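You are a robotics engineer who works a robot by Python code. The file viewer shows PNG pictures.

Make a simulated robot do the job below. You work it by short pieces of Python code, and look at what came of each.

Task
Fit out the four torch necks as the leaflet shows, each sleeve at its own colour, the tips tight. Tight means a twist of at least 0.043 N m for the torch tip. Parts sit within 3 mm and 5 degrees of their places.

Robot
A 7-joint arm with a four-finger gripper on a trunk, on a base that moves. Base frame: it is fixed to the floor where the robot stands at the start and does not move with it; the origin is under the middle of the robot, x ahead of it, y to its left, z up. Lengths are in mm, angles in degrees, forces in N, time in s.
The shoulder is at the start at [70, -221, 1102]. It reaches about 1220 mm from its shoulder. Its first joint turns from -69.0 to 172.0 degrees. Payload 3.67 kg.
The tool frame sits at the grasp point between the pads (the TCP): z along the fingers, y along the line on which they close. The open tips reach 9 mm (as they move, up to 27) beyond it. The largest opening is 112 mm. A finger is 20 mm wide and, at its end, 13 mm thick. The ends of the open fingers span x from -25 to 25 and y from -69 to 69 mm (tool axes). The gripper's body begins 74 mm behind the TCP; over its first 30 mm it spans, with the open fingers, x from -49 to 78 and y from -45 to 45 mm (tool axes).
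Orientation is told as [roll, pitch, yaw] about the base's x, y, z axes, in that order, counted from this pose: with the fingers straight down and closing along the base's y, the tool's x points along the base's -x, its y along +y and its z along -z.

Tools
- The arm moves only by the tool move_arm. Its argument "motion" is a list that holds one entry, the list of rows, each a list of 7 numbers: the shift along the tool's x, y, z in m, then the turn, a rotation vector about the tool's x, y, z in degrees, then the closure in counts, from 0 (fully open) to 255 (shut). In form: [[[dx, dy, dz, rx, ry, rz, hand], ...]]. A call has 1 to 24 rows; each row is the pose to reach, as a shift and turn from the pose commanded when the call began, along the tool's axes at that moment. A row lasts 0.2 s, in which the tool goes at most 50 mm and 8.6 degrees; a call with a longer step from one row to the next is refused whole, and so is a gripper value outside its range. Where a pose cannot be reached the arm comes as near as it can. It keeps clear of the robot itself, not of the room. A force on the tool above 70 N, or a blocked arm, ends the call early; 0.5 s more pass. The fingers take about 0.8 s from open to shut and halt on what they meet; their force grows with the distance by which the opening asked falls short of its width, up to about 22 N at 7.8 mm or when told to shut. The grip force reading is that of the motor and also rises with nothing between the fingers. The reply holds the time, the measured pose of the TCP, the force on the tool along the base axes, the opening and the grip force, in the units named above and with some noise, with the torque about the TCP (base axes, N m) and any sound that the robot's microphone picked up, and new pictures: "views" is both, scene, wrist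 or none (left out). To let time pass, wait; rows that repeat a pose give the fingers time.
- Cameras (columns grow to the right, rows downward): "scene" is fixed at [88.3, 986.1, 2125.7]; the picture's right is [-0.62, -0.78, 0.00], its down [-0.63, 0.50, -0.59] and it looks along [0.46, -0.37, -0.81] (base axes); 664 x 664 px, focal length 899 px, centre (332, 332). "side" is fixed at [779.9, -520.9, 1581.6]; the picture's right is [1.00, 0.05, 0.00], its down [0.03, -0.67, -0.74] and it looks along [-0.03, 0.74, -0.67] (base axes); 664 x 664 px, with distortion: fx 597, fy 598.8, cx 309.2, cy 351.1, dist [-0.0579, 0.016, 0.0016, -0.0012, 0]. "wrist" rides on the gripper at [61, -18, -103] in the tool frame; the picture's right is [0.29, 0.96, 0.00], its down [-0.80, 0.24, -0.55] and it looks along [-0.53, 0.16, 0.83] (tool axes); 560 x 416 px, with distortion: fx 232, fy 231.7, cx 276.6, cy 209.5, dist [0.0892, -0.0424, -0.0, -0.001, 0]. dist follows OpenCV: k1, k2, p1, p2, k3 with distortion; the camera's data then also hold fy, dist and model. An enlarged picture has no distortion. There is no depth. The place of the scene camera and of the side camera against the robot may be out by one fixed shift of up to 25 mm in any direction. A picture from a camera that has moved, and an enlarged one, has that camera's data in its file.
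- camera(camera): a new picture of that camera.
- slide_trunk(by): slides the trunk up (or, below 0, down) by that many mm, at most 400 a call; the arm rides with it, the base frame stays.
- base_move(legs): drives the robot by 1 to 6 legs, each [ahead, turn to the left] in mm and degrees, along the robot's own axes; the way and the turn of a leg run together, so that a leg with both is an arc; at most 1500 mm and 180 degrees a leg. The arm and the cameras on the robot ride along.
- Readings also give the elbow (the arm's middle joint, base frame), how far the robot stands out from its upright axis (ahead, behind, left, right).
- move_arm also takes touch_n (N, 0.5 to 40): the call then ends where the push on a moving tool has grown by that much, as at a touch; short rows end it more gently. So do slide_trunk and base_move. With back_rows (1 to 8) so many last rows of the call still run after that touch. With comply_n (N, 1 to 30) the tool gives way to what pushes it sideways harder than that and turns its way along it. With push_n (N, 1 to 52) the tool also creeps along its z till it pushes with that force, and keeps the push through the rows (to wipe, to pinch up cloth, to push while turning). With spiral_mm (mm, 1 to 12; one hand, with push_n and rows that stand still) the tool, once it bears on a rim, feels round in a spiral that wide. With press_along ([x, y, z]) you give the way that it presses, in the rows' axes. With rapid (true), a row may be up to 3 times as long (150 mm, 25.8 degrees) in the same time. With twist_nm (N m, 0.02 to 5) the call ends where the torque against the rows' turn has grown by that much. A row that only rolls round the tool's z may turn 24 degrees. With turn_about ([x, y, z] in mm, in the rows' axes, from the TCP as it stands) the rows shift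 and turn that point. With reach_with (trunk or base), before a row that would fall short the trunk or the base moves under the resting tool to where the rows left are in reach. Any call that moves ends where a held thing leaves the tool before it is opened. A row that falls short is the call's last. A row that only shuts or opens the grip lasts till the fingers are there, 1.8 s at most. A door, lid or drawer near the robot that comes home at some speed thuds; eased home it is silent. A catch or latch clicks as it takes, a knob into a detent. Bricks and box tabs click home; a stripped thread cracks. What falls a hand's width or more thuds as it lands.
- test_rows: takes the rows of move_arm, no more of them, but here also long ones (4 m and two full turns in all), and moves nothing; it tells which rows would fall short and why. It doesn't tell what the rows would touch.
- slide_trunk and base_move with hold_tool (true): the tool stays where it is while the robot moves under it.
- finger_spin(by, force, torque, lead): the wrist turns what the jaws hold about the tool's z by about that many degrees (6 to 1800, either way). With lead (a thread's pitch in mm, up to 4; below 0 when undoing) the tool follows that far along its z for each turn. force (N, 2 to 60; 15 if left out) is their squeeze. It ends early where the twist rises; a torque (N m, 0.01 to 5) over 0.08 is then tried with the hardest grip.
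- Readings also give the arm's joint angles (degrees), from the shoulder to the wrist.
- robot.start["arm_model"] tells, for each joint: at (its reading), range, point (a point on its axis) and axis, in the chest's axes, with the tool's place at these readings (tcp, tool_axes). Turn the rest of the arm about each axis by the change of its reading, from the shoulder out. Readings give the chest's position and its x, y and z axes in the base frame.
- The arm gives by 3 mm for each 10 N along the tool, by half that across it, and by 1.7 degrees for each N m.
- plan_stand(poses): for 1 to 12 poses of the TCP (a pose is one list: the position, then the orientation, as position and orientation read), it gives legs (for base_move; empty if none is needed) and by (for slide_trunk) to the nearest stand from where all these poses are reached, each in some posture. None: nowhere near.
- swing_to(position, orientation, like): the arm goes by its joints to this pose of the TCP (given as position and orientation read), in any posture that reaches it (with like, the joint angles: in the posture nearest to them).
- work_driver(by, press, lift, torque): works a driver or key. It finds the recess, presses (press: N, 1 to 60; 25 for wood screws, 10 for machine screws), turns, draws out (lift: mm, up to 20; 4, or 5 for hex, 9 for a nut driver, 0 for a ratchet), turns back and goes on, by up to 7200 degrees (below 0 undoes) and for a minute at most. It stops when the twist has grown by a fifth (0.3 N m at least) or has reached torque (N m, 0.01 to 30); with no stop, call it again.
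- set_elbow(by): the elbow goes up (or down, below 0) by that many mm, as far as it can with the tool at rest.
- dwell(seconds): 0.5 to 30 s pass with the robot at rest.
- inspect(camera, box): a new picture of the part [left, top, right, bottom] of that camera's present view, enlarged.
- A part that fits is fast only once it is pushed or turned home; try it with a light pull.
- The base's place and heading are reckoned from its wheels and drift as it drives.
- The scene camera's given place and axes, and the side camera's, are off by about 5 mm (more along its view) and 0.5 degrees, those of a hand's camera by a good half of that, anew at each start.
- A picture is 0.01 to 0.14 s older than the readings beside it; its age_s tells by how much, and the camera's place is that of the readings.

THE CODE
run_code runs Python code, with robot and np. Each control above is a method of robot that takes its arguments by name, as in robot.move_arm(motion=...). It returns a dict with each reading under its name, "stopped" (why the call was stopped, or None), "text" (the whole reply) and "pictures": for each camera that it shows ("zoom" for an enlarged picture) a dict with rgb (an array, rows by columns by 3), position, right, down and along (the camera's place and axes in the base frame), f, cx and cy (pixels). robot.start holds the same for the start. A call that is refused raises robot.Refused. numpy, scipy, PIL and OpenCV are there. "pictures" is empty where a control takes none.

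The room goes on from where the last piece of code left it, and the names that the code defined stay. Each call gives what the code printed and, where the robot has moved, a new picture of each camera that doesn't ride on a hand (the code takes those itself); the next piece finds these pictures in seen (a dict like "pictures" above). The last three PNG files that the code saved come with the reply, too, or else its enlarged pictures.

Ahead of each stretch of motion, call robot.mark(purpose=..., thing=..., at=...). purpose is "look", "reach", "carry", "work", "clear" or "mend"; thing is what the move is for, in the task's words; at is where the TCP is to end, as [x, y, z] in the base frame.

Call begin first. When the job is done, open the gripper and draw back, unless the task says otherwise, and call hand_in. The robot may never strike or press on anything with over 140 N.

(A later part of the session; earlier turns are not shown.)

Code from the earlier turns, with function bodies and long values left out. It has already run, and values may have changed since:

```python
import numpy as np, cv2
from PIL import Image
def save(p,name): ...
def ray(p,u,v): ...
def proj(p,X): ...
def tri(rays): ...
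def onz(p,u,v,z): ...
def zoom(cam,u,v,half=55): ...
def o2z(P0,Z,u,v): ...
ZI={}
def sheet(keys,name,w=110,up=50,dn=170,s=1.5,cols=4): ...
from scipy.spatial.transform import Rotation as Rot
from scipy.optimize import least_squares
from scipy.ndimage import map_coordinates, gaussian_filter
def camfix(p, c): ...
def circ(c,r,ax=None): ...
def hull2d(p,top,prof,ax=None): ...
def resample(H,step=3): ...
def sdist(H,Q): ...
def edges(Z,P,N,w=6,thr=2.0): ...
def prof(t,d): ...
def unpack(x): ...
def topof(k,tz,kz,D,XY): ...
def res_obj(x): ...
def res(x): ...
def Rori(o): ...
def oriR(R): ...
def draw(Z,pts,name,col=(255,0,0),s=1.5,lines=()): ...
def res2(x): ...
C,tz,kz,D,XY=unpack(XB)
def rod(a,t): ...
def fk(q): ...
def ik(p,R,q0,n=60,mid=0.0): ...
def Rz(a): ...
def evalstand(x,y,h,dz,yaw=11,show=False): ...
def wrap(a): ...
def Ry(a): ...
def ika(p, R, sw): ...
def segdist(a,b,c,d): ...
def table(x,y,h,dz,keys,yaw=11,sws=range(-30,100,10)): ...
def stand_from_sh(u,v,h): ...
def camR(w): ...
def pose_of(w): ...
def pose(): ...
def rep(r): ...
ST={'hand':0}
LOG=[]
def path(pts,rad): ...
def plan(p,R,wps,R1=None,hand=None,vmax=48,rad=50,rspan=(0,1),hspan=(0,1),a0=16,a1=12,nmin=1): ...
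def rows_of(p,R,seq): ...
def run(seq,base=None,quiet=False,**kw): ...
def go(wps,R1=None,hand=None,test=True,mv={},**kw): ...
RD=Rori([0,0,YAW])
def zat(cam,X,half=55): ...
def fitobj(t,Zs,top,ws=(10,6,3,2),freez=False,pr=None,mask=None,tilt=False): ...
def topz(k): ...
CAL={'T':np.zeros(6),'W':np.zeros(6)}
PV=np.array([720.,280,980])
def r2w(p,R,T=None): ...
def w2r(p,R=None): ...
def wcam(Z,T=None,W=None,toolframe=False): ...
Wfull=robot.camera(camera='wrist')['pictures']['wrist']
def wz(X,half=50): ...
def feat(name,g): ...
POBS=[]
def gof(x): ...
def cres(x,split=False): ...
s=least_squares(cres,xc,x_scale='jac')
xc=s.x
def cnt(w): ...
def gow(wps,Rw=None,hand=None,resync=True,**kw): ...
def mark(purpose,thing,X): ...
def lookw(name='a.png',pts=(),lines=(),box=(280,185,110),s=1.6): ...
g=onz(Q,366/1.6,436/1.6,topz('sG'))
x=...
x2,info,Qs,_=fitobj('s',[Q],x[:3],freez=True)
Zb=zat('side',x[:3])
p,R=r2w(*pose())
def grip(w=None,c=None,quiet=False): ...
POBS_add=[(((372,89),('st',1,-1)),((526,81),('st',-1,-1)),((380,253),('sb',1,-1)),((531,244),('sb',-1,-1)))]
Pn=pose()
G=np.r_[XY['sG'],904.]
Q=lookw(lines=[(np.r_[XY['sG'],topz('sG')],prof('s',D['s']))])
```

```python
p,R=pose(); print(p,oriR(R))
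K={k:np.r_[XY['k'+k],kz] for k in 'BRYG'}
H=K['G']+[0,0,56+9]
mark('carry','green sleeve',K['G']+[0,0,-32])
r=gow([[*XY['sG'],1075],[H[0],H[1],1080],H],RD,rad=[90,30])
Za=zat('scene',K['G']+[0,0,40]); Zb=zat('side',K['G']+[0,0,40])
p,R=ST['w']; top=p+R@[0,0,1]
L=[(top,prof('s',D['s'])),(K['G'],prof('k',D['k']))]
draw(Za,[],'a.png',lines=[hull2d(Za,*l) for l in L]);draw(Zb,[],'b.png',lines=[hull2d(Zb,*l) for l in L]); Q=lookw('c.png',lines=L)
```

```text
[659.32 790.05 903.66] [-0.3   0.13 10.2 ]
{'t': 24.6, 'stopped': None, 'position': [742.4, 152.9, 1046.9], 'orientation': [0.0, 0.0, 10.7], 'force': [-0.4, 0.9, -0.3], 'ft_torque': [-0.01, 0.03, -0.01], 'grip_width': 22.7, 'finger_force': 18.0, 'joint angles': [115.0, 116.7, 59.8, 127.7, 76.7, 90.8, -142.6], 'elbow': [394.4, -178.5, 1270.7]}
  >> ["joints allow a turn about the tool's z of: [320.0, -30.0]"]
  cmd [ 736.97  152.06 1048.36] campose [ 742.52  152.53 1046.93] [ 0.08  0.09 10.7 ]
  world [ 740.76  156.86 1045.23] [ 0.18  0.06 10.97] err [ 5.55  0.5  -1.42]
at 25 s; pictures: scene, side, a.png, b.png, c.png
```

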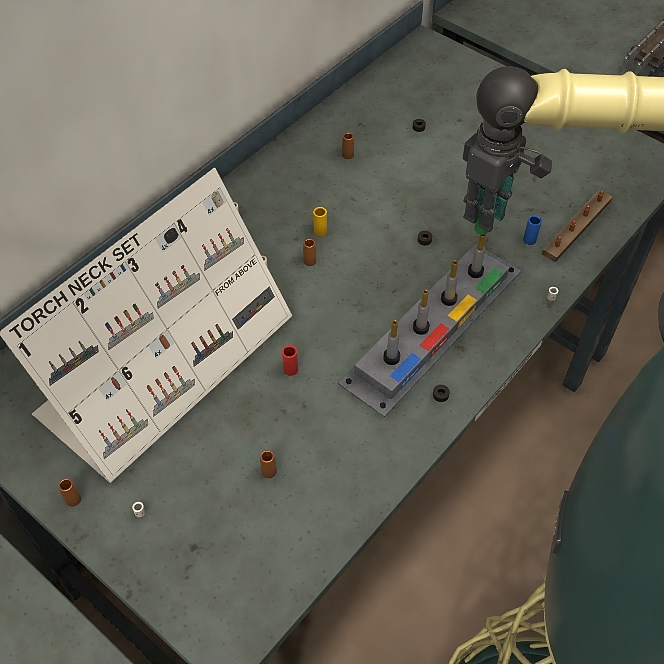

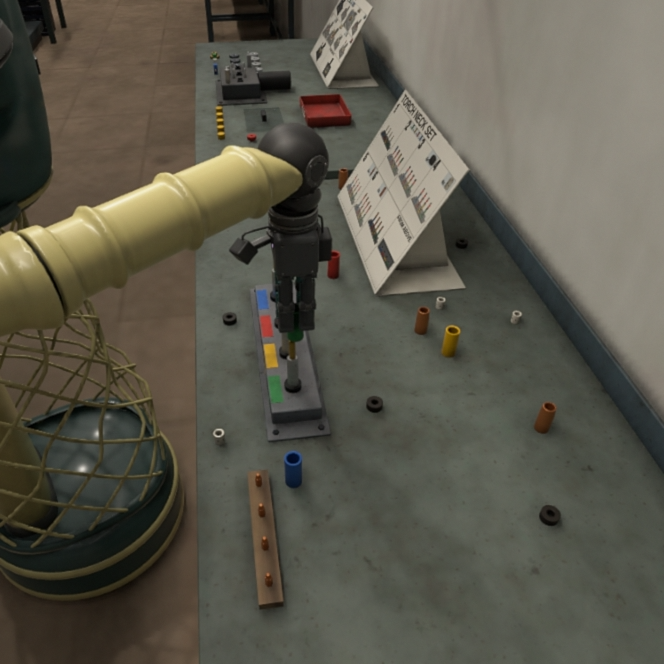

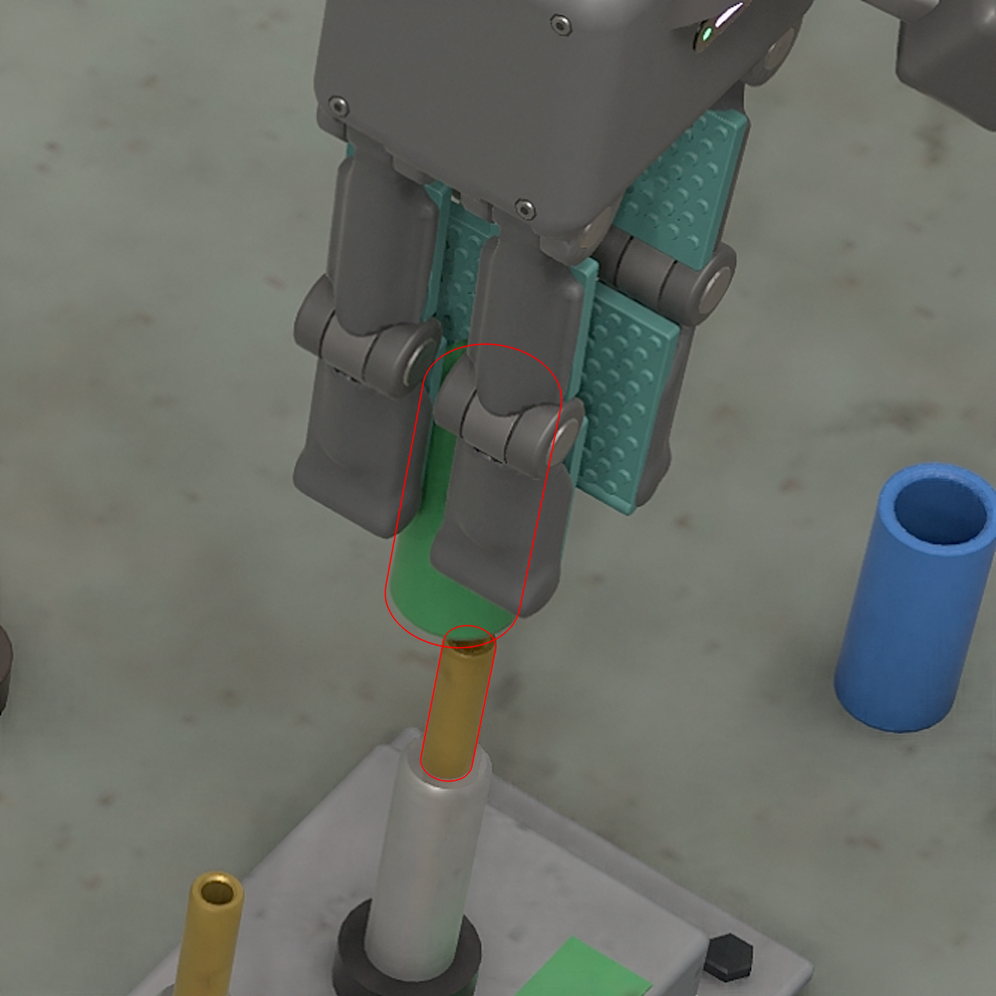

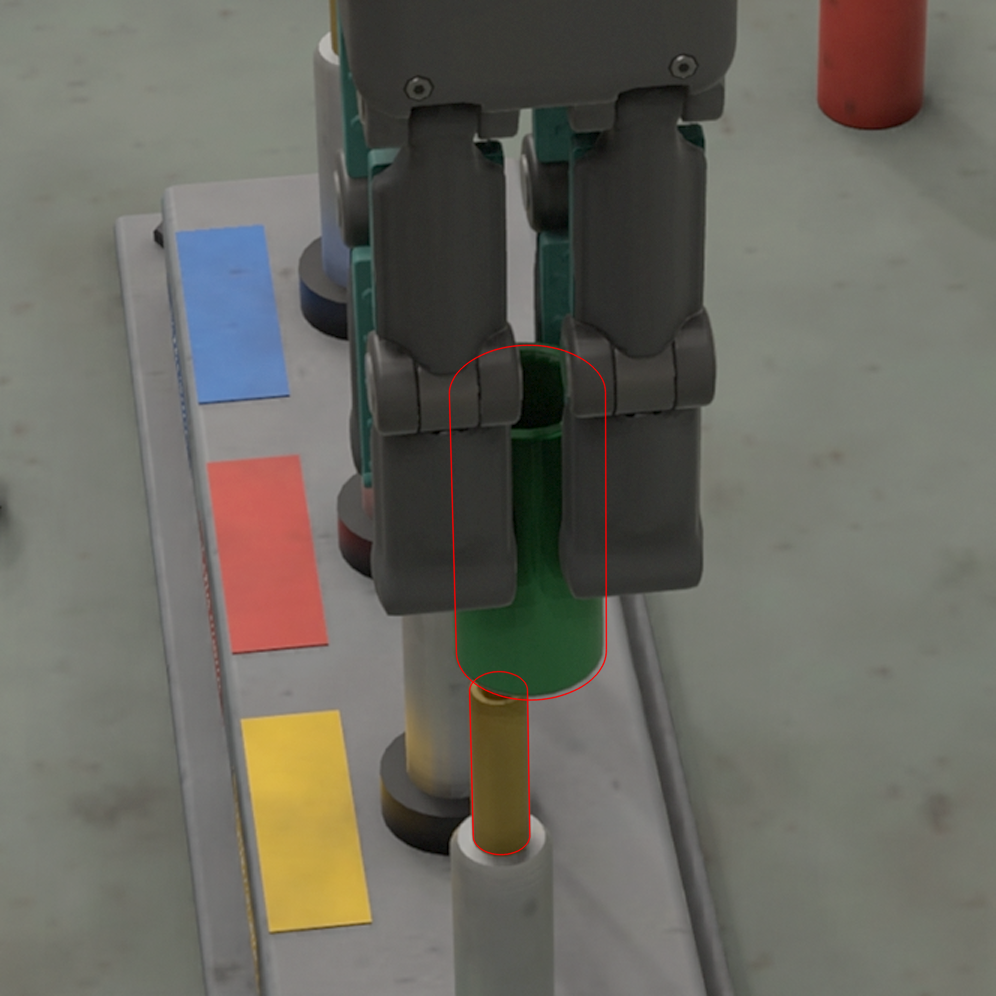

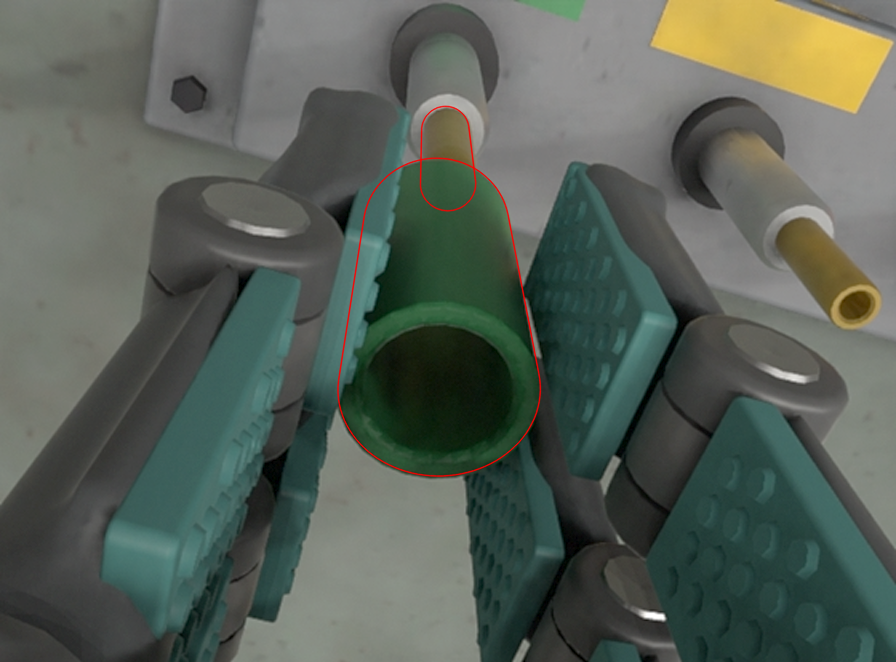

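```python
def M4(p,R): M=np.eye(4); M[:3,:3]=R; M[:3,3]=p; return M
bases=[(np.array([222.2,879.7,1396.6]),Rori([0,0,34.35])),LOG[0][2],LOG[1][2],LOG[2][:2],LOG[3][2]]
CH=[]  # chain: (nominal pose, measured pose, reading position, reading orientation)
M=M4(*bases[0]); CH.append((M,M4(np.array([222.28,879.44,1396.78]),Rori([.1,-.04,34.21]))))
for b,l in zip(bases,LOG):
    M=M@np.linalg.inv(M4(*b))@M4(l[0],l[1]); CH.append((M,M4(*l[2])))
def estE(CH,show=False,lam=1.0):
    c=CH[-1][0][:3,3]; n=len(CH)
    def E(x): Q=Rot.from_rotvec(x[3:],degrees=True).as_matrix(); return M4(c+x[:3]-Q@c,Q)
    def f(x):
        o=[]
        for i,(A,B) in enumerate(CH):
            A=E(x)@A; o.append(lam**(n-1-i)*np.r_[(B[:3,3]-A[:3,3])/.7,Rot.from_matrix(B[:3,:3]@A[:3,:3].T).as_rotvec(degrees=True)/.2])
        return np.concatenate(o)
    s=least_squares(f,np.zeros(6))
    if show: print(s.fun.reshape(-1,6)*([.7]*3+[.2]*3))
    return E(s.x)
E=estE(CH,True); Mc=E@CH[-1][0]; print(Mc[:3,3],oriR(Mc[:3,:3]))
for l in LOG: print(np.array(l[3])-l[2][0],np.array(l[4])-oriR(l[2][1]))
```

```text
[[-0.11 -0.1  -0.07  0.15 -0.04 -0.07]
 [ 0.87 -0.62 -0.49  0.18 -0.06 -0.17]
 [ 0.79  0.06  0.45  0.05 -0.07  0.01]
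 [-0.39  0.16  0.49 -0.2   0.08  0.19]
 [-1.57  0.03 -0.4  -0.17 -0.   -0.32]
 [ 0.41  0.47  0.02  0.    0.09 -0.15]]
[ 742.11  152.06 1046.91] [ 0.06 -0.   10.86]
[0.23 0.67 0.33] [0.07 0.02 0.14]
[-1.7   0.49 -0.58] [-0.07  0.06 -0.02]
[-0.21 -0.09 -0.06] [ 0.12 -0.02  0.09]
[0.58 0.45 0.64] [0.1  0.07 0.2 ]
[-0.12  0.37 -0.03] [-0.08 -0.09 -0.  ]
at 25 s; pictures: none, as the robot has not moved
```

```python
SCR=[(t,a,b) for t in('sb','st') for a in(-1,1) for b in(-1,1)]
GG=gof(xc)
def screw_find(Z,X,R,b,rng=9):
    # match a ring template on the face plane
    if '_l' not in Z: Z['_l']=gaussian_filter(Z['rgb'].astype(float).mean(2),.5)
    u0=proj(Z,X); ex=proj(Z,X+R[:,0])-u0; ez=proj(Z,X+R[:,2])-u0
    th=np.linspace(0,2*np.pi,20,endpoint=False); o=np.cos(th)[:,None]*ex+np.sin(th)[:,None]*ez
    def score(U):
        g=lambda r:map_coordinates(Z['_l'],[U[:,None,1]+r*o[None,:,1]-.5,U[:,None,0]+r*o[None,:,0]-.5],order=1,mode='nearest')
        a,b_,c=(g(.2)+g(.6))/2,(g(1.25)+g(1.5))/2,g(2.05)
        return (np.sqrt(np.clip(b_-a,0,None)).mean(1))**2+.7*(np.sqrt(np.clip(b_-c,0,None)).mean(1))**2
    g=np.arange(-rng,rng+.1,1.); U=u0+np.stack(np.meshgrid(g,g),-1).reshape(-1,2); u=U[score(U).argmax()]
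    g=np.arange(-1.2,1.21,.2); U=u+np.stack(np.meshgrid(g,g),-1).reshape(-1,2); sc_=score(U)
    return U[sc_.argmax()],sc_.max()
def handvis(p,R,show=None,rng=10,verbose=False,rot=True):
    obs=[]; ims=[]
    for cam in('scene','side'):
        Z=zat(cam,p+R@[0,0,-95]); d=Z['position']-p; d/=np.linalg.norm(d); b=np.sign(d@R[:,1]); pts=[]
        if abs(d@R[:,1])>.3:
            for f in SCR:
                if f[2]!=b: continue
                X=feat(f,GG); u,sc_=screw_find(Z,p+R@X,R,b,rng)
                if sc_>8: obs.append((Z,X,u,cam,sc_,f))
        ims.append(Z)
    def res_(x,ob):
        Q=Rot.from_rotvec(x[3:],degrees=True).as_matrix()@R
        return np.r_[np.concatenate([(proj(Z,p+x[:3]+Q@X)-u)/.5 for Z,X,u,*_ in ob]+[[]]),x[:3]/[2,2,1.5],x[3:]/(.12 if rot else .001)]
    s=least_squares(res_,np.zeros(6),args=(obs,),loss='soft_l1')
    e=np.linalg.norm(s.fun[:2*len(obs)].reshape(-1,2),axis=1)*.5; ob=[o for o,ee in zip(obs,e) if ee<2]
    s=least_squares(res_,s.x,args=(ob,))
    if verbose: print([(o[3],round(o[4])) for o in obs],e)
    Q=Rot.from_rotvec(s.x[3:],degrees=True).as_matrix()@R
    if show: Image.fromarray(np.hstack([draw(Z,[p+s.x[:3]+Q@o[1] for o in ob if o[0] is Z],None,s=1) for Z in ims])).save(show)
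    ST['scr']=ob
    return p+s.x[:3],Q,(sum(o[3]=='scene' for o in ob),sum(o[3]=='side' for o in ob))
pc,Rc=r2w(Mc[:3,3],Mc[:3,:3])
pv,Rv,n=handvis(pc,Rc,'a.png',verbose=True); print(pc,pv,oriR(Rv),n)
ua,ub=proj(Za,top-[0,0,54.65]),proj(Zb,top-[0,0,54.65])
x,info,Qs,H_=fitobj('s',[Za,Zb],top,ws=(5,3,2),freez=True,mask=[lambda P:(P[:,1]>545/1.5)&(P[:,0]<500/1.5),lambda P:P[:,1]>620/1.5]); print(x,info,Rv.T@(x[:3]-pv))
xw,info,_,_=fitobj('s',[Q],top,ws=(5,3,2),freez=True); print(xw,info,R.T@(xw[:3]-p))
```

```text
[('scene', 57), ('scene', 56), ('scene', 61), ('scene', 58), ('side', 41), ('side', 40), ('side', 44), ('side', 38)] [0.88 0.65 1.   0.11 0.62 0.74 0.17 0.6 ]
[ 740.35  156.39 1045.21] [ 740.24  156.19 1045.89] [ 0.28 -0.08 10.77] (4, 4)
[ 740.51  155.96 1045.82   -0.     -0.  ] [0.23, 0.25] [-0.22 -0.27  0.08]
[ 740.83  156.85 1044.72    0.     -0.  ] [0.74] [-0.06 -0.03  0.51]
at 25 s; pictures: a.png
```

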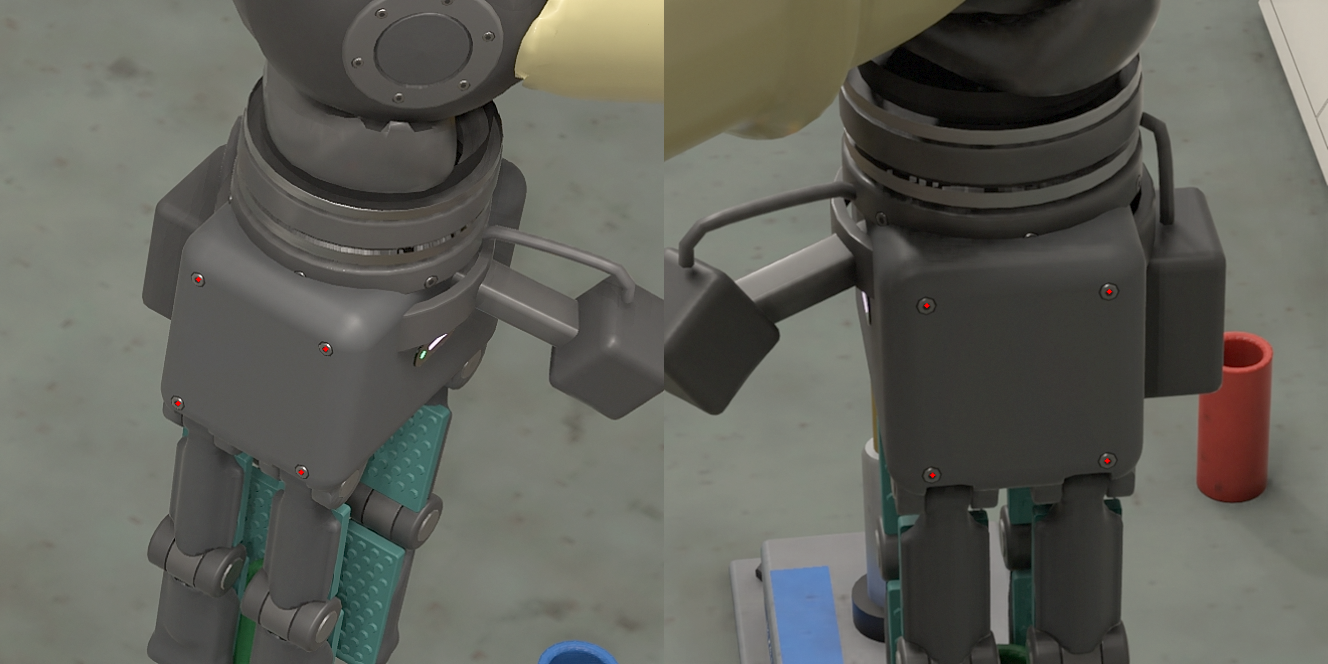

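```python
def neckfit(k):
    Zs=[camfix(ZI['k'+k,c][0],C[c]) for c in('scene','side')]
    top=K[k].copy()
    masks=[(lambda P,v=proj(Z,top-[0,0,27])[1]:P[:,1]<v) for Z in Zs]
    x,info,_,_=fitobj('k',Zs,top,ws=(3,2),freez=True,mask=masks,pr=[(4.4,0),(4.83,.4),(4.83,33)])
    return x[:3],Zs,info
ims=[]
for k in 'BRYG':
    X,Zs,info=neckfit(k); print(k,X,X-K[k],info); K[k]=X
for Z in Zs:
    im=draw(Z,[],None,s=2.5,lines=[proj(Z,circ(X-[0,0,d],r_)) for d,r_ in((0,4.6),(0,3),(33,7),(35,8.5),(88,8.5),(88,13.5),(98,13.5))])
    u=(proj(Z,X-[0,0,48])*2.5).astype(int); ims.append(np.pad(im,((500,500),(500,500),(0,0)))[u[1]+500-450:u[1]+500+450,u[0]+500-200:u[0]+500+200])
Image.fromarray(np.hstack(ims)).save('a.png')
```

```text
B [690.45 391.99 981.82] [ 0.11 -0.17  0.16] [0.56, 0.66]
R [705.49 313.24 982.77] [ 0.15 -0.36  1.11] [0.66, 0.68]
Y [720.5  234.58 982.73] [ 0.13 -0.29  1.08] [0.65, 0.59]
G [735.24 156.31 982.41] [ 0.03 -0.05  0.76] [0.64, 0.59]
at 25 s; pictures: a.png
```

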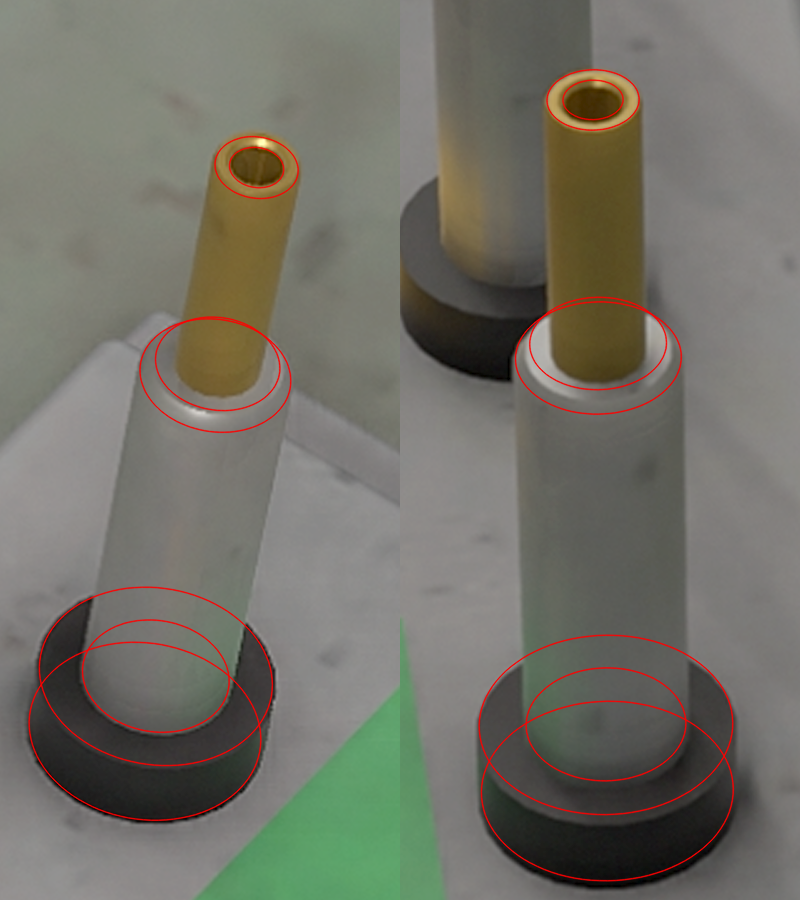

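```python
for k in 'BRYG': K[k][2]=982.6
def sk(v): return np.array([[0,-v[2],v[1]],[v[2],0,-v[0]],[-v[1],v[0],0]])
KF={'p':pv.copy(),'R':Rc.copy(),'P':np.diag([.4**2]*3+[np.radians(.06)**2]*3)}
def kupd(p,R,sp,sr):
    y=np.r_[p-KF['p'],Rot.from_matrix(R@KF['R'].T).as_rotvec()]
    S_=KF['P']+np.diag([sp**2]*3+[np.radians(sr)**2]*3); Kg=KF['P']@np.linalg.inv(S_); d=Kg@y
    KF['p']=KF['p']+d[:3]; KF['R']=Rot.from_rotvec(d[3:]).as_matrix()@KF['R']; KF['P']=(np.eye(6)-Kg)@KF['P']
def meas_of(r):
    a=(np.array(r['position']),Rori(r['orientation']))
    if 'wrist' in r['pictures']:
        b=pose_of(r['pictures']['wrist']); a=((a[0]+b[0])/2,Rot.from_matrix([a[1],b[1]]).mean().as_matrix())
    return r2w(*a)
def short(r):
    ex=[l for l in r['text'].split('\n') if not l.startswith(('t:','position','orientation','force:','ft_torque','grip_width','finger_force','joint angles','elbow','trunk travel','robot x','stands out','chest'))]
    p,R=ST['w']
    print('t',r['t'],'stop',r['stopped'],'| w',p,oriR(R),'| cmd',KF['p'],oriR(KF['R']),'| F',r['force'],'T',r['ft_torque'],'grip',r['grip_width'],r['finger_force'],'\n    q',r['joint angles'],'el',r['elbow'],ex)
def runw(seq,quiet=False,**kw):
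    while seq:
        part,seq=seq[:24],seq[24:]
        p,R=KF['p'],KF['R']
        r=robot.move_arm(motion=[rows_of(p,R,part)],views='wrist',**kw); ST['r']=r; ST['w']=meas_of(r); ST['hand']=part[-1][2]
        F=np.array(r['force']); free=ST['w'][0]-F*[.15,.15,.3]*(np.linalg.norm(F)>2)
        if r['stopped'] or 'push_n' in kw or 'comply_n' in kw:
            i=int(np.argmin([np.linalg.norm(X-free)+2*np.degrees(Rot.from_matrix(Q.T@ST['w'][1]).magnitude()) for X,Q,h in part]))
            KF['p']=free; Pn=np.diag([1.]*3+[np.radians(.12)**2]*3); KF['P']=Pn
            KF['R']=part[i][1] if Rot.from_matrix(part[i][1].T@ST['w'][1]).magnitude()<np.radians(.8) else ST['w'][1]
            kupd(free,ST['w'][1],.6,.15)
            if r['stopped']: break
        else:
            KF['p'],KF['R']=np.array(part[-1][0],float),part[-1][1]
            A=np.eye(6); A[:3,3:]=-sk(KF['p']-p); KF['P']=A@KF['P']@A.T+np.diag([(.001*np.linalg.norm(KF['p']-p))**2+.01]*3+[1e-8]*3)
            kupd(free,ST['w'][1],.7 if np.linalg.norm(F)<2 else 1.5,.17)
    if not quiet: short(r)
    return r
def gow(wps,R1=None,hand=None,test=True,mv={},**kw):
    p,R=KF['p'],KF['R']; seq=plan(p,R,wps,R1,hand,**kw)
    if test:
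        t=robot.test_rows(motion=[rows_of(p,R,seq[::-1][::(len(seq)+23)//24][::-1])])['text']
        if not t.startswith('every row'): print('TEST',t); raise RuntimeError('unreachable')
    return runw(seq,**mv)
def grip(w,quiet=False): return runw([(KF['p'],KF['R'],cnt(w))],quiet=quiet)
def vis(show=None,apply=True,rng=10):
    p,R,n=handvis(KF['p'],KF['R'],show,rng); print('  vis',p,oriR(R),n,'minus cmd',p-KF['p'])
    if apply and min(n)>=2: kupd(p,R,.5,.25); KF['p']=p.copy()
    return p,R,n
def lin(pts,R=None,h=None): return [(np.array(X,float),RD if R is None else R,ST['hand'] if h is None else h) for X in pts]
def down(xy,z0,z1,fine=7,step=1.2,off=None,R=None):
    # rows: first ones take out the side error, the last ones are short
    zs=list(np.linspace(z0,z1+fine,max(2,int(np.ceil((z0-z1-fine)/10))+1))[1:]) if z0-z1-fine>1 else []
    a=zs[-1] if zs else z0
    zs+=list(np.linspace(a,z1,int(np.ceil((a-z1)/step))+1)[1:])
    return lin([[*xy,z] for z in zs],R)
xy=K['G'][:2]+[-.15,.15]
seq=lin([[*xy,1041]])+down(xy,1041,945,fine=8,step=1.6)
r=runw(seq,touch_n=6)
p,R,n=vis('a.png',apply=False)
Zb=zat('side',K['G']-[0,0,60]); draw(Zb,[],'b.png')
```

```text
t 30.1 stop stopped in row 15: the force on the tool changed by as much as was asked; the commanded pose now lies on the row's line, as far along as the tool got | w [735.39 157.64 947.78] [ 0.1  -0.15 10.93] | cmd [735.2  158.09 947.27] [ 0.04 -0.06 10.85] | F [1.3, -3.0, 1.7] T [0.01, -0.03, 0.01] grip 22.7 17.9 
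    q [113.8, 115.3, 47.8, 124.5, 69.9, 79.3, -141.7] el [401.9, -176.7, 1271.8] ["joints allow a turn about the tool's z of: [330.0, -30.0]", "stopped in row 15: the force on the tool changed by as much as was asked; the commanded pose now lies on the row's line, as far along as the tool got"]
  vis [734.85 156.37 948.22] [ 0.09 -0.14 10.77] (4, 4) minus cmd [-0.35 -1.71  0.95]
at 30 s; pictures: scene, side, a.png, b.png
```

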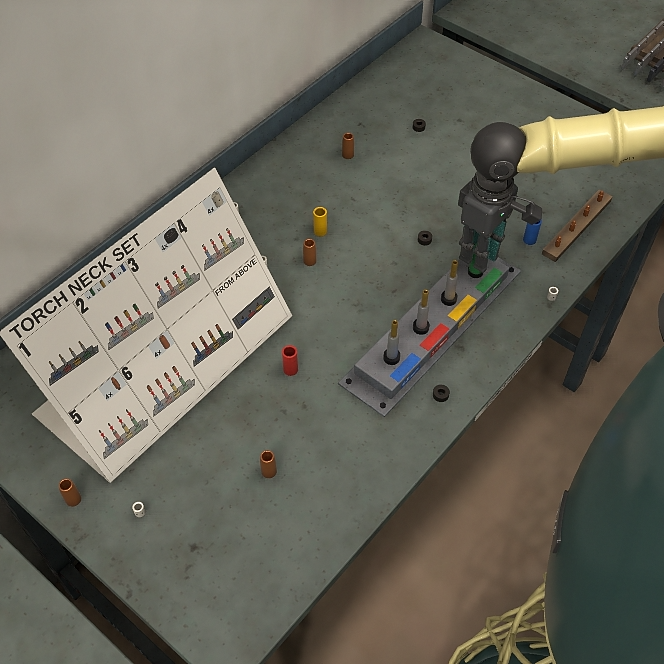

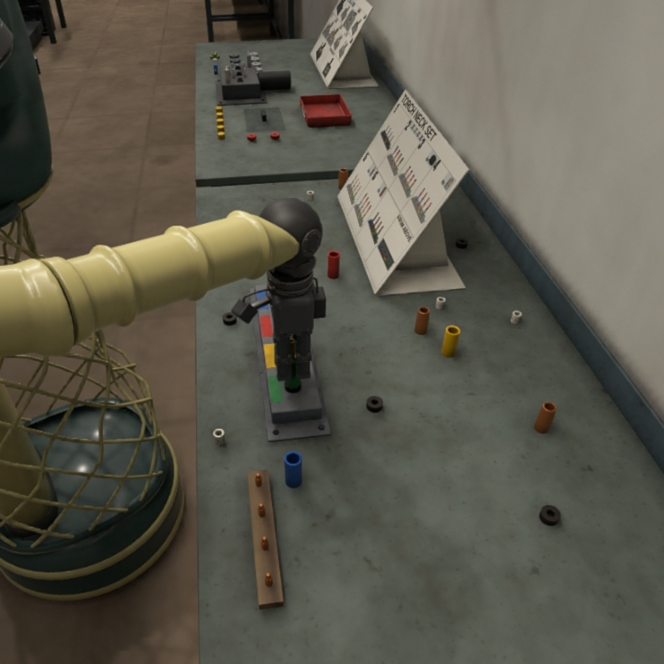

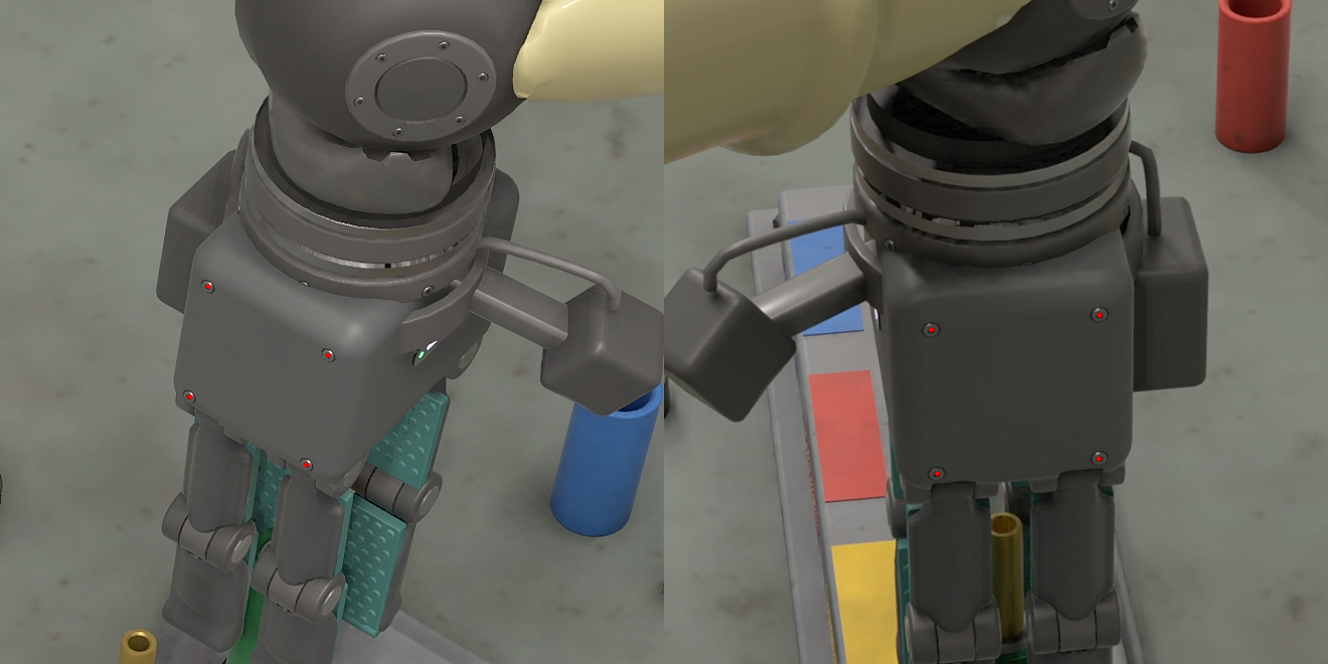

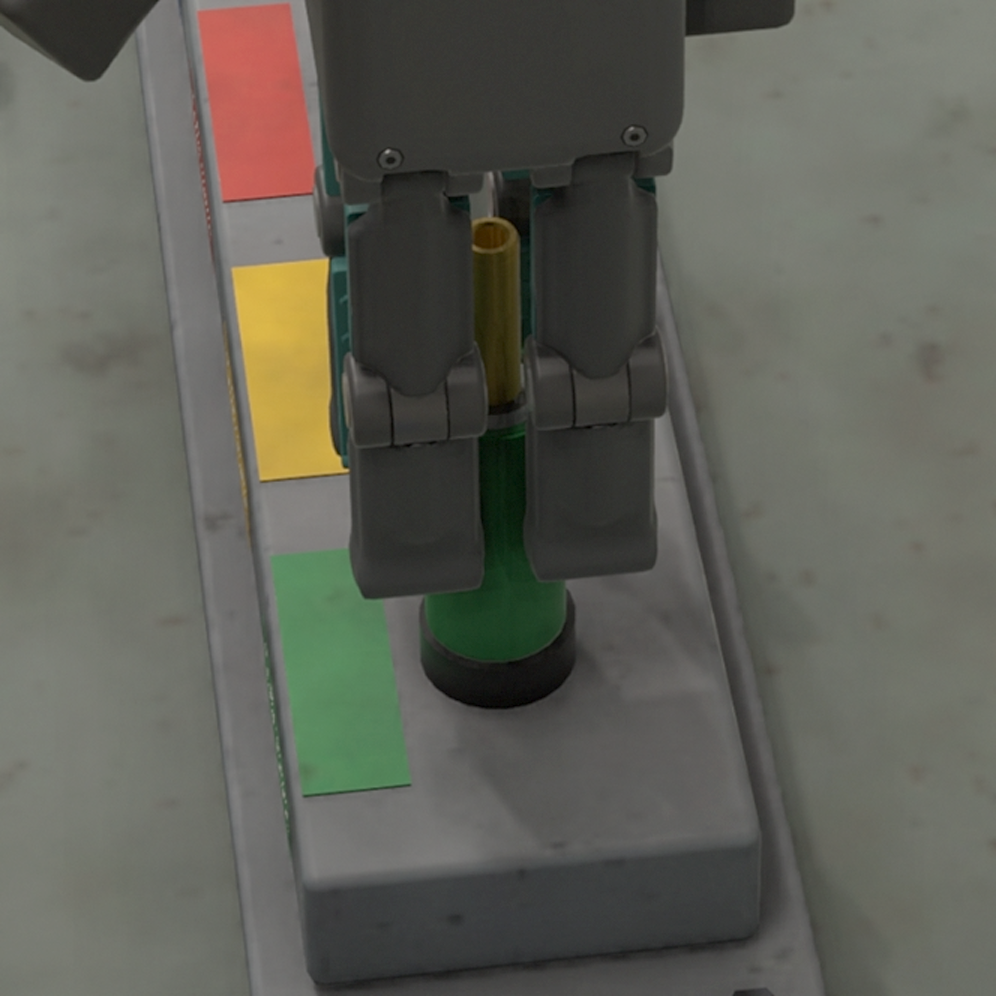

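```python
def runw(seq,quiet=False,**kw):
    while seq:
        part,seq=seq[:24],seq[24:]
        p,R=KF['p'],KF['R']
        r=robot.move_arm(motion=[rows_of(p,R,part)],views='wrist',**kw); ST['r']=r; ST['w']=meas_of(r); ST['hand']=part[-1][2]
        F=np.array(r['force']); free=ST['w'][0]-F*[.15,.15,.3]*(np.linalg.norm(F)>2.5)
        if r['stopped'] and "row's line" in r['stopped']:
            import re; i=int(re.search(r'row (\d+)',r['stopped']).group(1))-1
            a=p if i==0 else part[i-1][0]; b=part[i][0]; d=(b-a)/max(np.linalg.norm(b-a),1e-6)
            KF['p']=a+d*((ST['w'][0]-a)@d); KF['R']=part[i][1]; KF['P'][:3,:3]+=np.outer(d,d)*.5; ST['hand']=part[i][2]
            break
        elif r['stopped'] or 'push_n' in kw or 'comply_n' in kw:
            KF['p']=free; KF['P']=np.diag([.5]*3+[np.radians(.12)**2]*3); KF['R']=ST['w'][1]
            if r['stopped']: break
        else:
            KF['p'],KF['R']=np.array(part[-1][0],float),part[-1][1]
            A=np.eye(6); A[:3,3:]=-sk(KF['p']-p); KF['P']=A@KF['P']@A.T+np.diag([(.001*np.linalg.norm(KF['p']-p))**2+.01]*3+[1e-8]*3)
            kupd(free,ST['w'][1],.7 if np.linalg.norm(F)<2.5 else 1.5,.17)
    if not quiet: short(r)
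    return r
KF['p']=np.r_[xy+[0,.5],948.0]; KF['R']=RD@np.eye(3); KF['P']=np.diag([.3]*3+[np.radians(.07)**2]*3)
NAME={'sG':'green sleeve','sB':'blue sleeve','sR':'red sleeve','sY':'yellow sleeve'}
def nm(k): return NAME.get(k,{'r':'black insulating ring','d':'white diffuser','n':'nozzle','t':'torch tip'}.get(k[0]))
ZG={'s':904.,'n':902.,'r':878.,'d':880.}
def wtool(half=80,c=(268,170)): return wcam(zoom('wrist',c[0],c[1],half),toolframe=True)
def wworld(Z,p,R):
    q=dict(Z); q['position']=p+R@Z['position']
    for a in('right','down','along'): q[a]=R@Z[a]
    return q
def check_part(k,name='a.png'):
    p,R,n=vis()
    if min(n)<2: p,R=KF['p'],KF['R']
    X=np.r_[XY[k],topz(k)]; pr=prof(k[0],D[k[0]])
    u=proj(wcam(Wfull,toolframe=True),R.T@(X-[0,0,D[k[0]][1]/2]-p))
    Q=wworld(wtool(70,u),p,R); x,info,_,H=fitobj(k[0],[Q],X,ws=(12,8,4,2))
    draw(Q,[],name,s=1,lines=[hull2d(Q,X,pr)]); print('  wrist sees',k,'off by',x[:2]-X[:2],info)
    return x[:2]-X[:2],info[0]
def leave_and_reach(prev,k,wopen=46,zclear=1030,via=(),R1=None,hov=42,wrel=38,**kw):
    p=KF['p'].copy(); G=np.r_[XY[k],ZG[k[0]]]; Hh=np.r_[XY[k],topz(k)+hov]
    mark('clear',prev,np.r_[p[:2],zclear]); grip(wrel,quiet=True)
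    mark('reach',nm(k),G)
    zc=zclear+25
    return gow([[*p[:2],zc],*via,*([] if via else [[*XY[k],zc]]),Hh],RD if R1 is None else R1,hand=cnt(wopen),rad=kw.pop('rad',[25]+[90]*max(1,len(via))),**kw)
r=leave_and_reach('green sleeve','sB',zclear=1020)
check_part('sB')
```

```text
t 34.1 stop None | w [745.65  -2.38 944.55] [-0.01 -0.19 10.68] | cmd [745.73  -1.54 944.95] [ 0.01 -0.02 10.78] | F [0.2, -0.4, -0.4] T [0.02, -0.02, 0.0] grip 46.2 0.0 
    q [112.4, 126.6, 57.0, 114.7, 71.3, 82.4, -163.0] el [303.7, -188.6, 1245.3] ["joints allow a turn about the tool's z of: [350.0, -10.0]"]
  vis [745.58  -3.23 945.52] [ 0.01 -0.14 10.5 ] (4, 4) minus cmd [-0.15 -1.69  0.57]
  wrist sees sB off by [-0.64  0.29] [0.94]
at 34 s; pictures: scene, side, a.png
```

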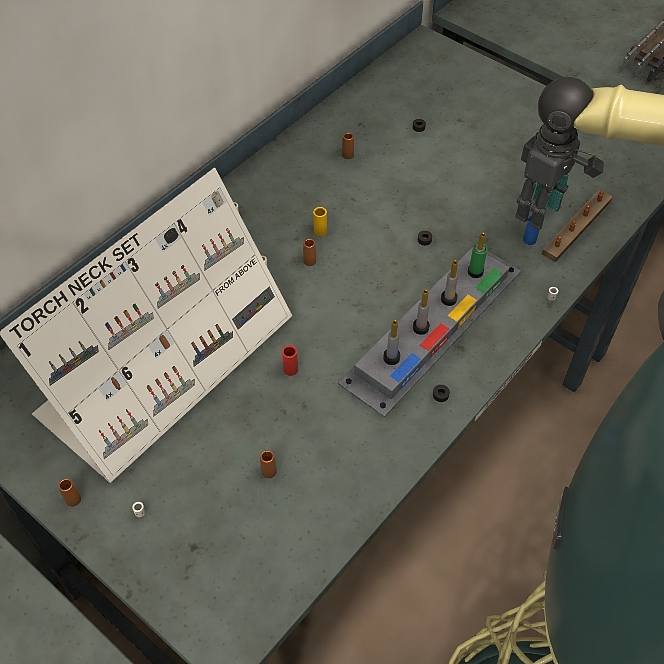

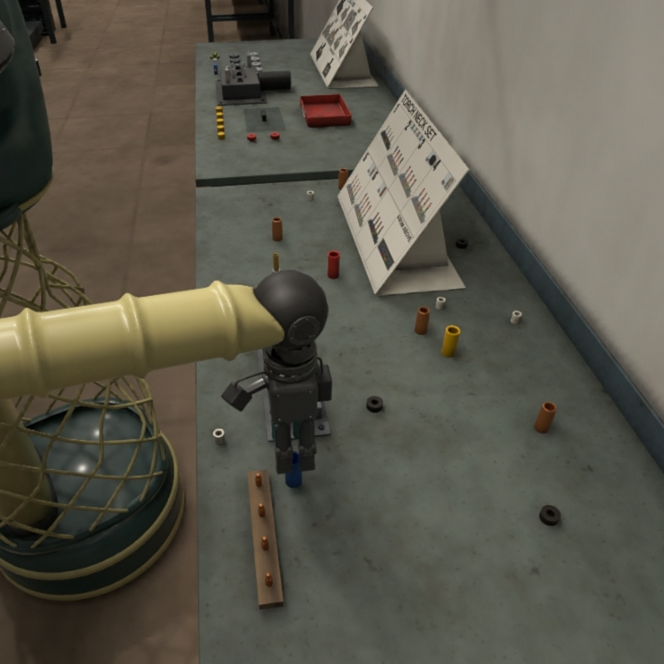

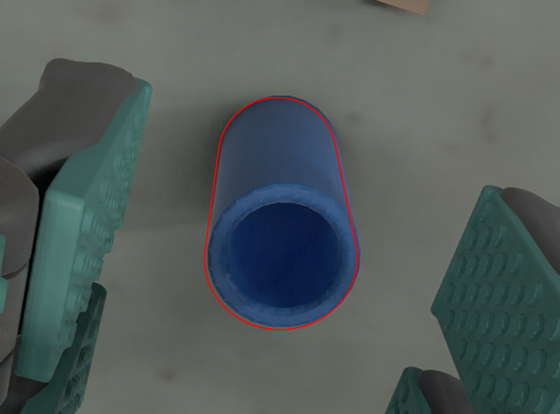

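```python
PAIRS=[(w2r(np.array([735.39,157.64,947.78])),np.array([734.85,156.37,948.22])),(w2r(np.array([745.65,-2.38,944.55])),np.array([745.58,-3.23,945.52])),(np.array([742.46,152.7,1046.9]),np.array([740.24,156.19,1045.89]))]
TP=CAL['T'].copy(); FAR=(np.array([600.5,820.4,974.5]),r2w(np.array([600.37,820.13,974.37]),np.eye(3))[0]); PAIRS.append(FAR)
def refitT():
    f=lambda T:np.r_[np.concatenate([(r2w(a,np.eye(3),T)[0]-b)/.6 for a,b in PAIRS]),(T[3:]-TP[3:])/.08]
    CAL['T']=least_squares(f,CAL['T']).x
refitT(); print(CAL['T'])
def vis(show=None,apply=True,rng=10):
    p,R,n=handvis(KF['p'],KF['R'],show,rng); print('  vis',p,oriR(R),n,'minus cmd',p-KF['p'],'minus w',p-ST['w'][0])
    if min(n)>=3 and ST.get('last_vis')!=ST['r']['t']:
        ST['last_vis']=ST['r']['t']; PAIRS.append((w2r(ST['w'][0]),p)); refitT(); ST['w']=meas_of(ST['r'])
    if apply and min(n)>=2: kupd(p,R,.6,.25); KF['p']=p.copy()
    return p,R,n
WG={'s':13,'n':12,'r':15,'d':4}
def pick(k,off=(0,0),R1=None,z=None):
    G=np.r_[XY[k]+off,ZG[k[0]] if z is None else z]; R1=RD if R1 is None else R1
    seq=plan(KF['p'],KF['R'],[G+[0,0,min(25,(KF['p'][2]-G[2])*.6)],G],R1,hand=cnt(WG[k[0]]+22),a0=10,a1=6,rad=10,rspan=(0,.5),hspan=(.4,1))
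    runw(seq,quiet=True); p,R,n=vis(apply=False); ST['grasp_z']=(p[2] if min(n)>=2 else KF['p'][2])
    return grip(WG[k[0]])
def carry(k,n,gap=8,zc=None,via=(),R1=None,**kw):
    low=ST['grasp_z']-tz   # part's lower end below the TCP
    Hh=K[n]+[0,0,low+gap]; zc=zc or K[n][2]+low+38; p=KF['p']
    mark('carry',nm(k),np.r_[K[n][:2],SEAT[k[0]]+low])
    return gow([[*p[:2],zc],*via,[*Hh[:2],zc],Hh],RD if R1 is None else R1,rad=kw.pop('rad',[70]*(1+len(via))+[25]),**kw)
SEAT={'s':893.3,'r':948.3,'d':960.8,'n':960.8}
def held(t,name='a.png',low=None,tilt=False):
    low=low or ST['grasp_z']-tz; h=D[t][1]
    Q=wtool(70,proj(wcam(Wfull,toolframe=True),[0,0,low-h/2])); Qw=wworld(Q,np.zeros(3),np.diag([-1.,1,-1]))
    X=np.array([0,0,-low+h]); x,info,_,H=fitobj(t,[Qw],X,ws=(8,5,3,2),freez=True,tilt=tilt)
    draw(Qw,[],name,s=1.2,lines=H); print('  held: x,y (yaw 0), lower end',x[:2],h-x[2],'expected',low,'tilt%',x[3:],info); return x
pick('sB',off=(-.3,.15))
carry('sB','B')
vis(); held('s')
```

```text
[-2.65  3.54 -0.97  0.06 -0.02  0.25]
  vis [745.1    0.06 903.56] [ 0.09  0.03 10.51] (4, 4) minus cmd [-0.28  0.81 -0.29] minus w [ 0.22 -0.31  0.33]
t 36.3 stop None | w [743.69   1.21 903.98] [ 0.08  0.09 10.66] | cmd [745.08  -0.42 903.86] [ 0.03  0.02 10.76] | F [1.0, 0.9, -1.0] T [-0.05, 0.03, -0.02] grip 22.6 18.8 
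    q [113.9, 125.8, 51.2, 112.1, 69.7, 78.3, -163.0] el [315.9, -186.9, 1236.9] ['mean force: [-0.01, -0.21, 0.41]', "joints allow a turn about the tool's z of: [350.0, -10.0]"]
t 39.7 stop None | w [ 689.52  393.51 1044.1 ] [ 0.14  0.16 10.66] | cmd [ 690.12  392.56 1045.  ] [-0.03  0.01 10.8 ] | F [0.7, -0.4, 0.3] T [-0.03, 0.0, 0.01] grip 22.6 18.7 
    q [112.7, 85.8, 50.5, 136.4, 78.8, 77.2, -104.9] el [622.3, -72.2, 1379.6] ["joints allow a turn about the tool's z of: [270.0, -60.0]"]
  vis [ 690.39  392.82 1044.  ] [ 0.17  0.1  10.42] (4, 4) minus cmd [ 0.27  0.26 -0.99] minus w [ 0.87 -0.69 -0.1 ]
  held: x,y (yaw 0), lower end [ 0.34 -0.11] 56.0484172970742 expected 55.05211150007199 tilt% [-0.  0.] [0.71]
at 40 s; pictures: scene, side, a.png
```

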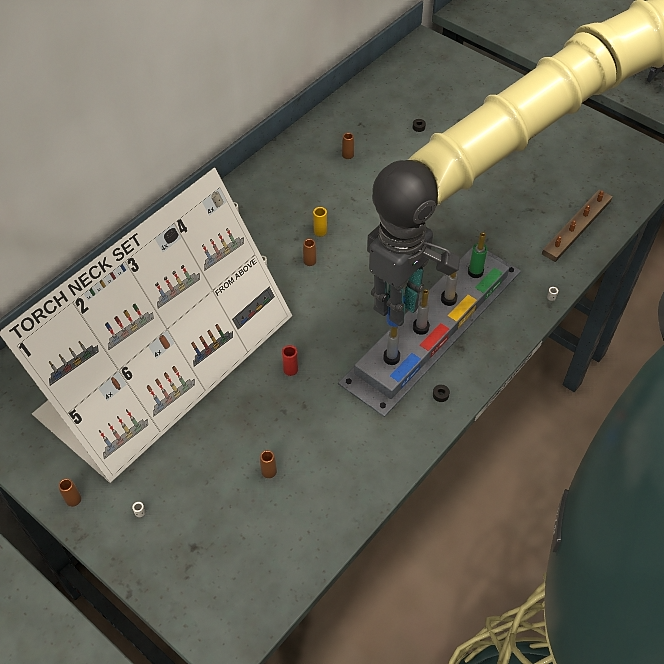

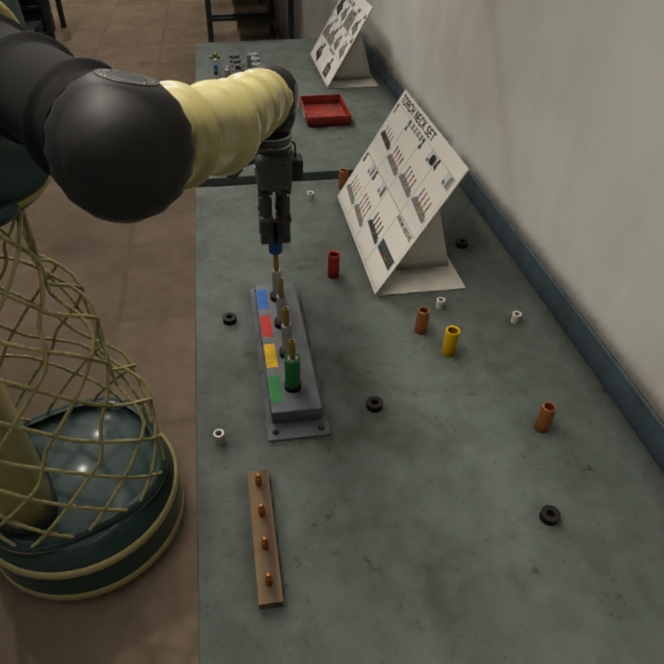

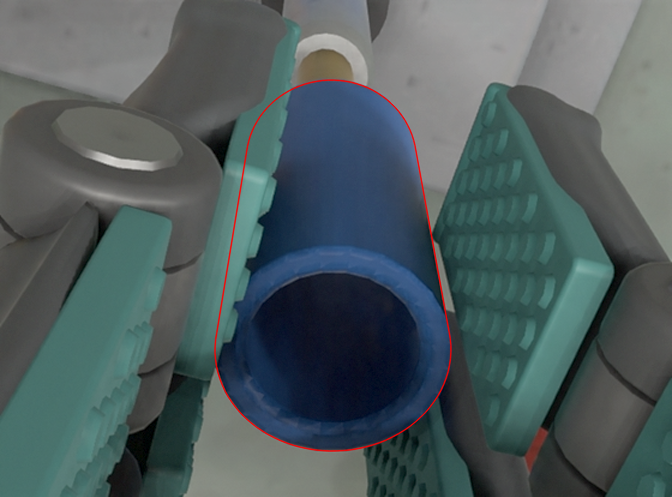

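```python
def insert(t,n,touch=6,off=(0,0),R=None,low=None,fine=8,step=1.6,over=3.5):
    low=low or ST['grasp_z']-tz; xy=K[n][:2]+off; zs=SEAT[t]+low; z0=KF['p'][2]
    z1=max(z0-4,K[n][2]+low+2.5) if t!='n' else z0-4
    seq=lin([[*xy,z1]],R)+down(xy,z1,zs-over,fine=fine,step=step,R=R)
    r=runw(seq,touch_n=touch); p,Rv,nn=vis(apply=False)
    z=p[2] if min(nn)>=2 else ST['w'][0][2]
    print('  seat error',round(z-zs,2)); return z-zs
e=insert('s','B')
if abs(e)<1.5:
    leave_and_reach('blue sleeve','sR',zclear=1020); check_part('sR')
```

```text
t 44.9 stop stopped in row 15: the force on the tool changed by as much as was asked; the commanded pose now lies on the row's line, as far along as the tool got | w [690.17 391.39 949.04] [ 0.06  0.11 10.61] | cmd [690.45 391.99 949.04] [ 0.   0.  10.8] | F [0.0, -0.2, 1.5] T [-0.02, -0.03, 0.02] grip 22.6 18.7 
    q [105.5, 81.0, 43.8, 132.2, 70.0, 65.9, -101.7] el [646.4, -42.0, 1379.3] ["joints allow a turn about the tool's z of: [270.0, -70.0]", "stopped in row 15: the force on the tool changed by as much as was asked; the commanded pose now lies on the row's line, as far along as the tool got"]
  vis [690.61 391.45 949.12] [ 0.17  0.05 10.47] (4, 4) minus cmd [ 0.16 -0.54  0.08] minus w [0.44 0.06 0.08]
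  seat error 0.77
t 48.0 stop None | w [794.29 521.25 945.65] [ 0.   -0.2  10.68] | cmd [795.87 521.91 945.39] [ 0.   -0.02 10.81] | F [-0.1, -0.2, 0.6] T [0.0, -0.01, 0.02] grip 46.1 0.1 
    q [101.9, 61.0, 49.4, 115.0, 81.7, 60.3, -102.0] el [747.8, 105.9, 1411.4] ["joints allow a turn about the tool's z of: [270.0, -70.0]"]
  vis [795.2  522.26 944.85] [ 0.14 -0.18 10.58] (4, 4) minus cmd [-0.68  0.35 -0.54] minus w [ 0.9   1.01 -0.81]
  wrist sees sR off by [-0.59  0.14] [0.93]
at 48 s; pictures: scene, side, a.png
```

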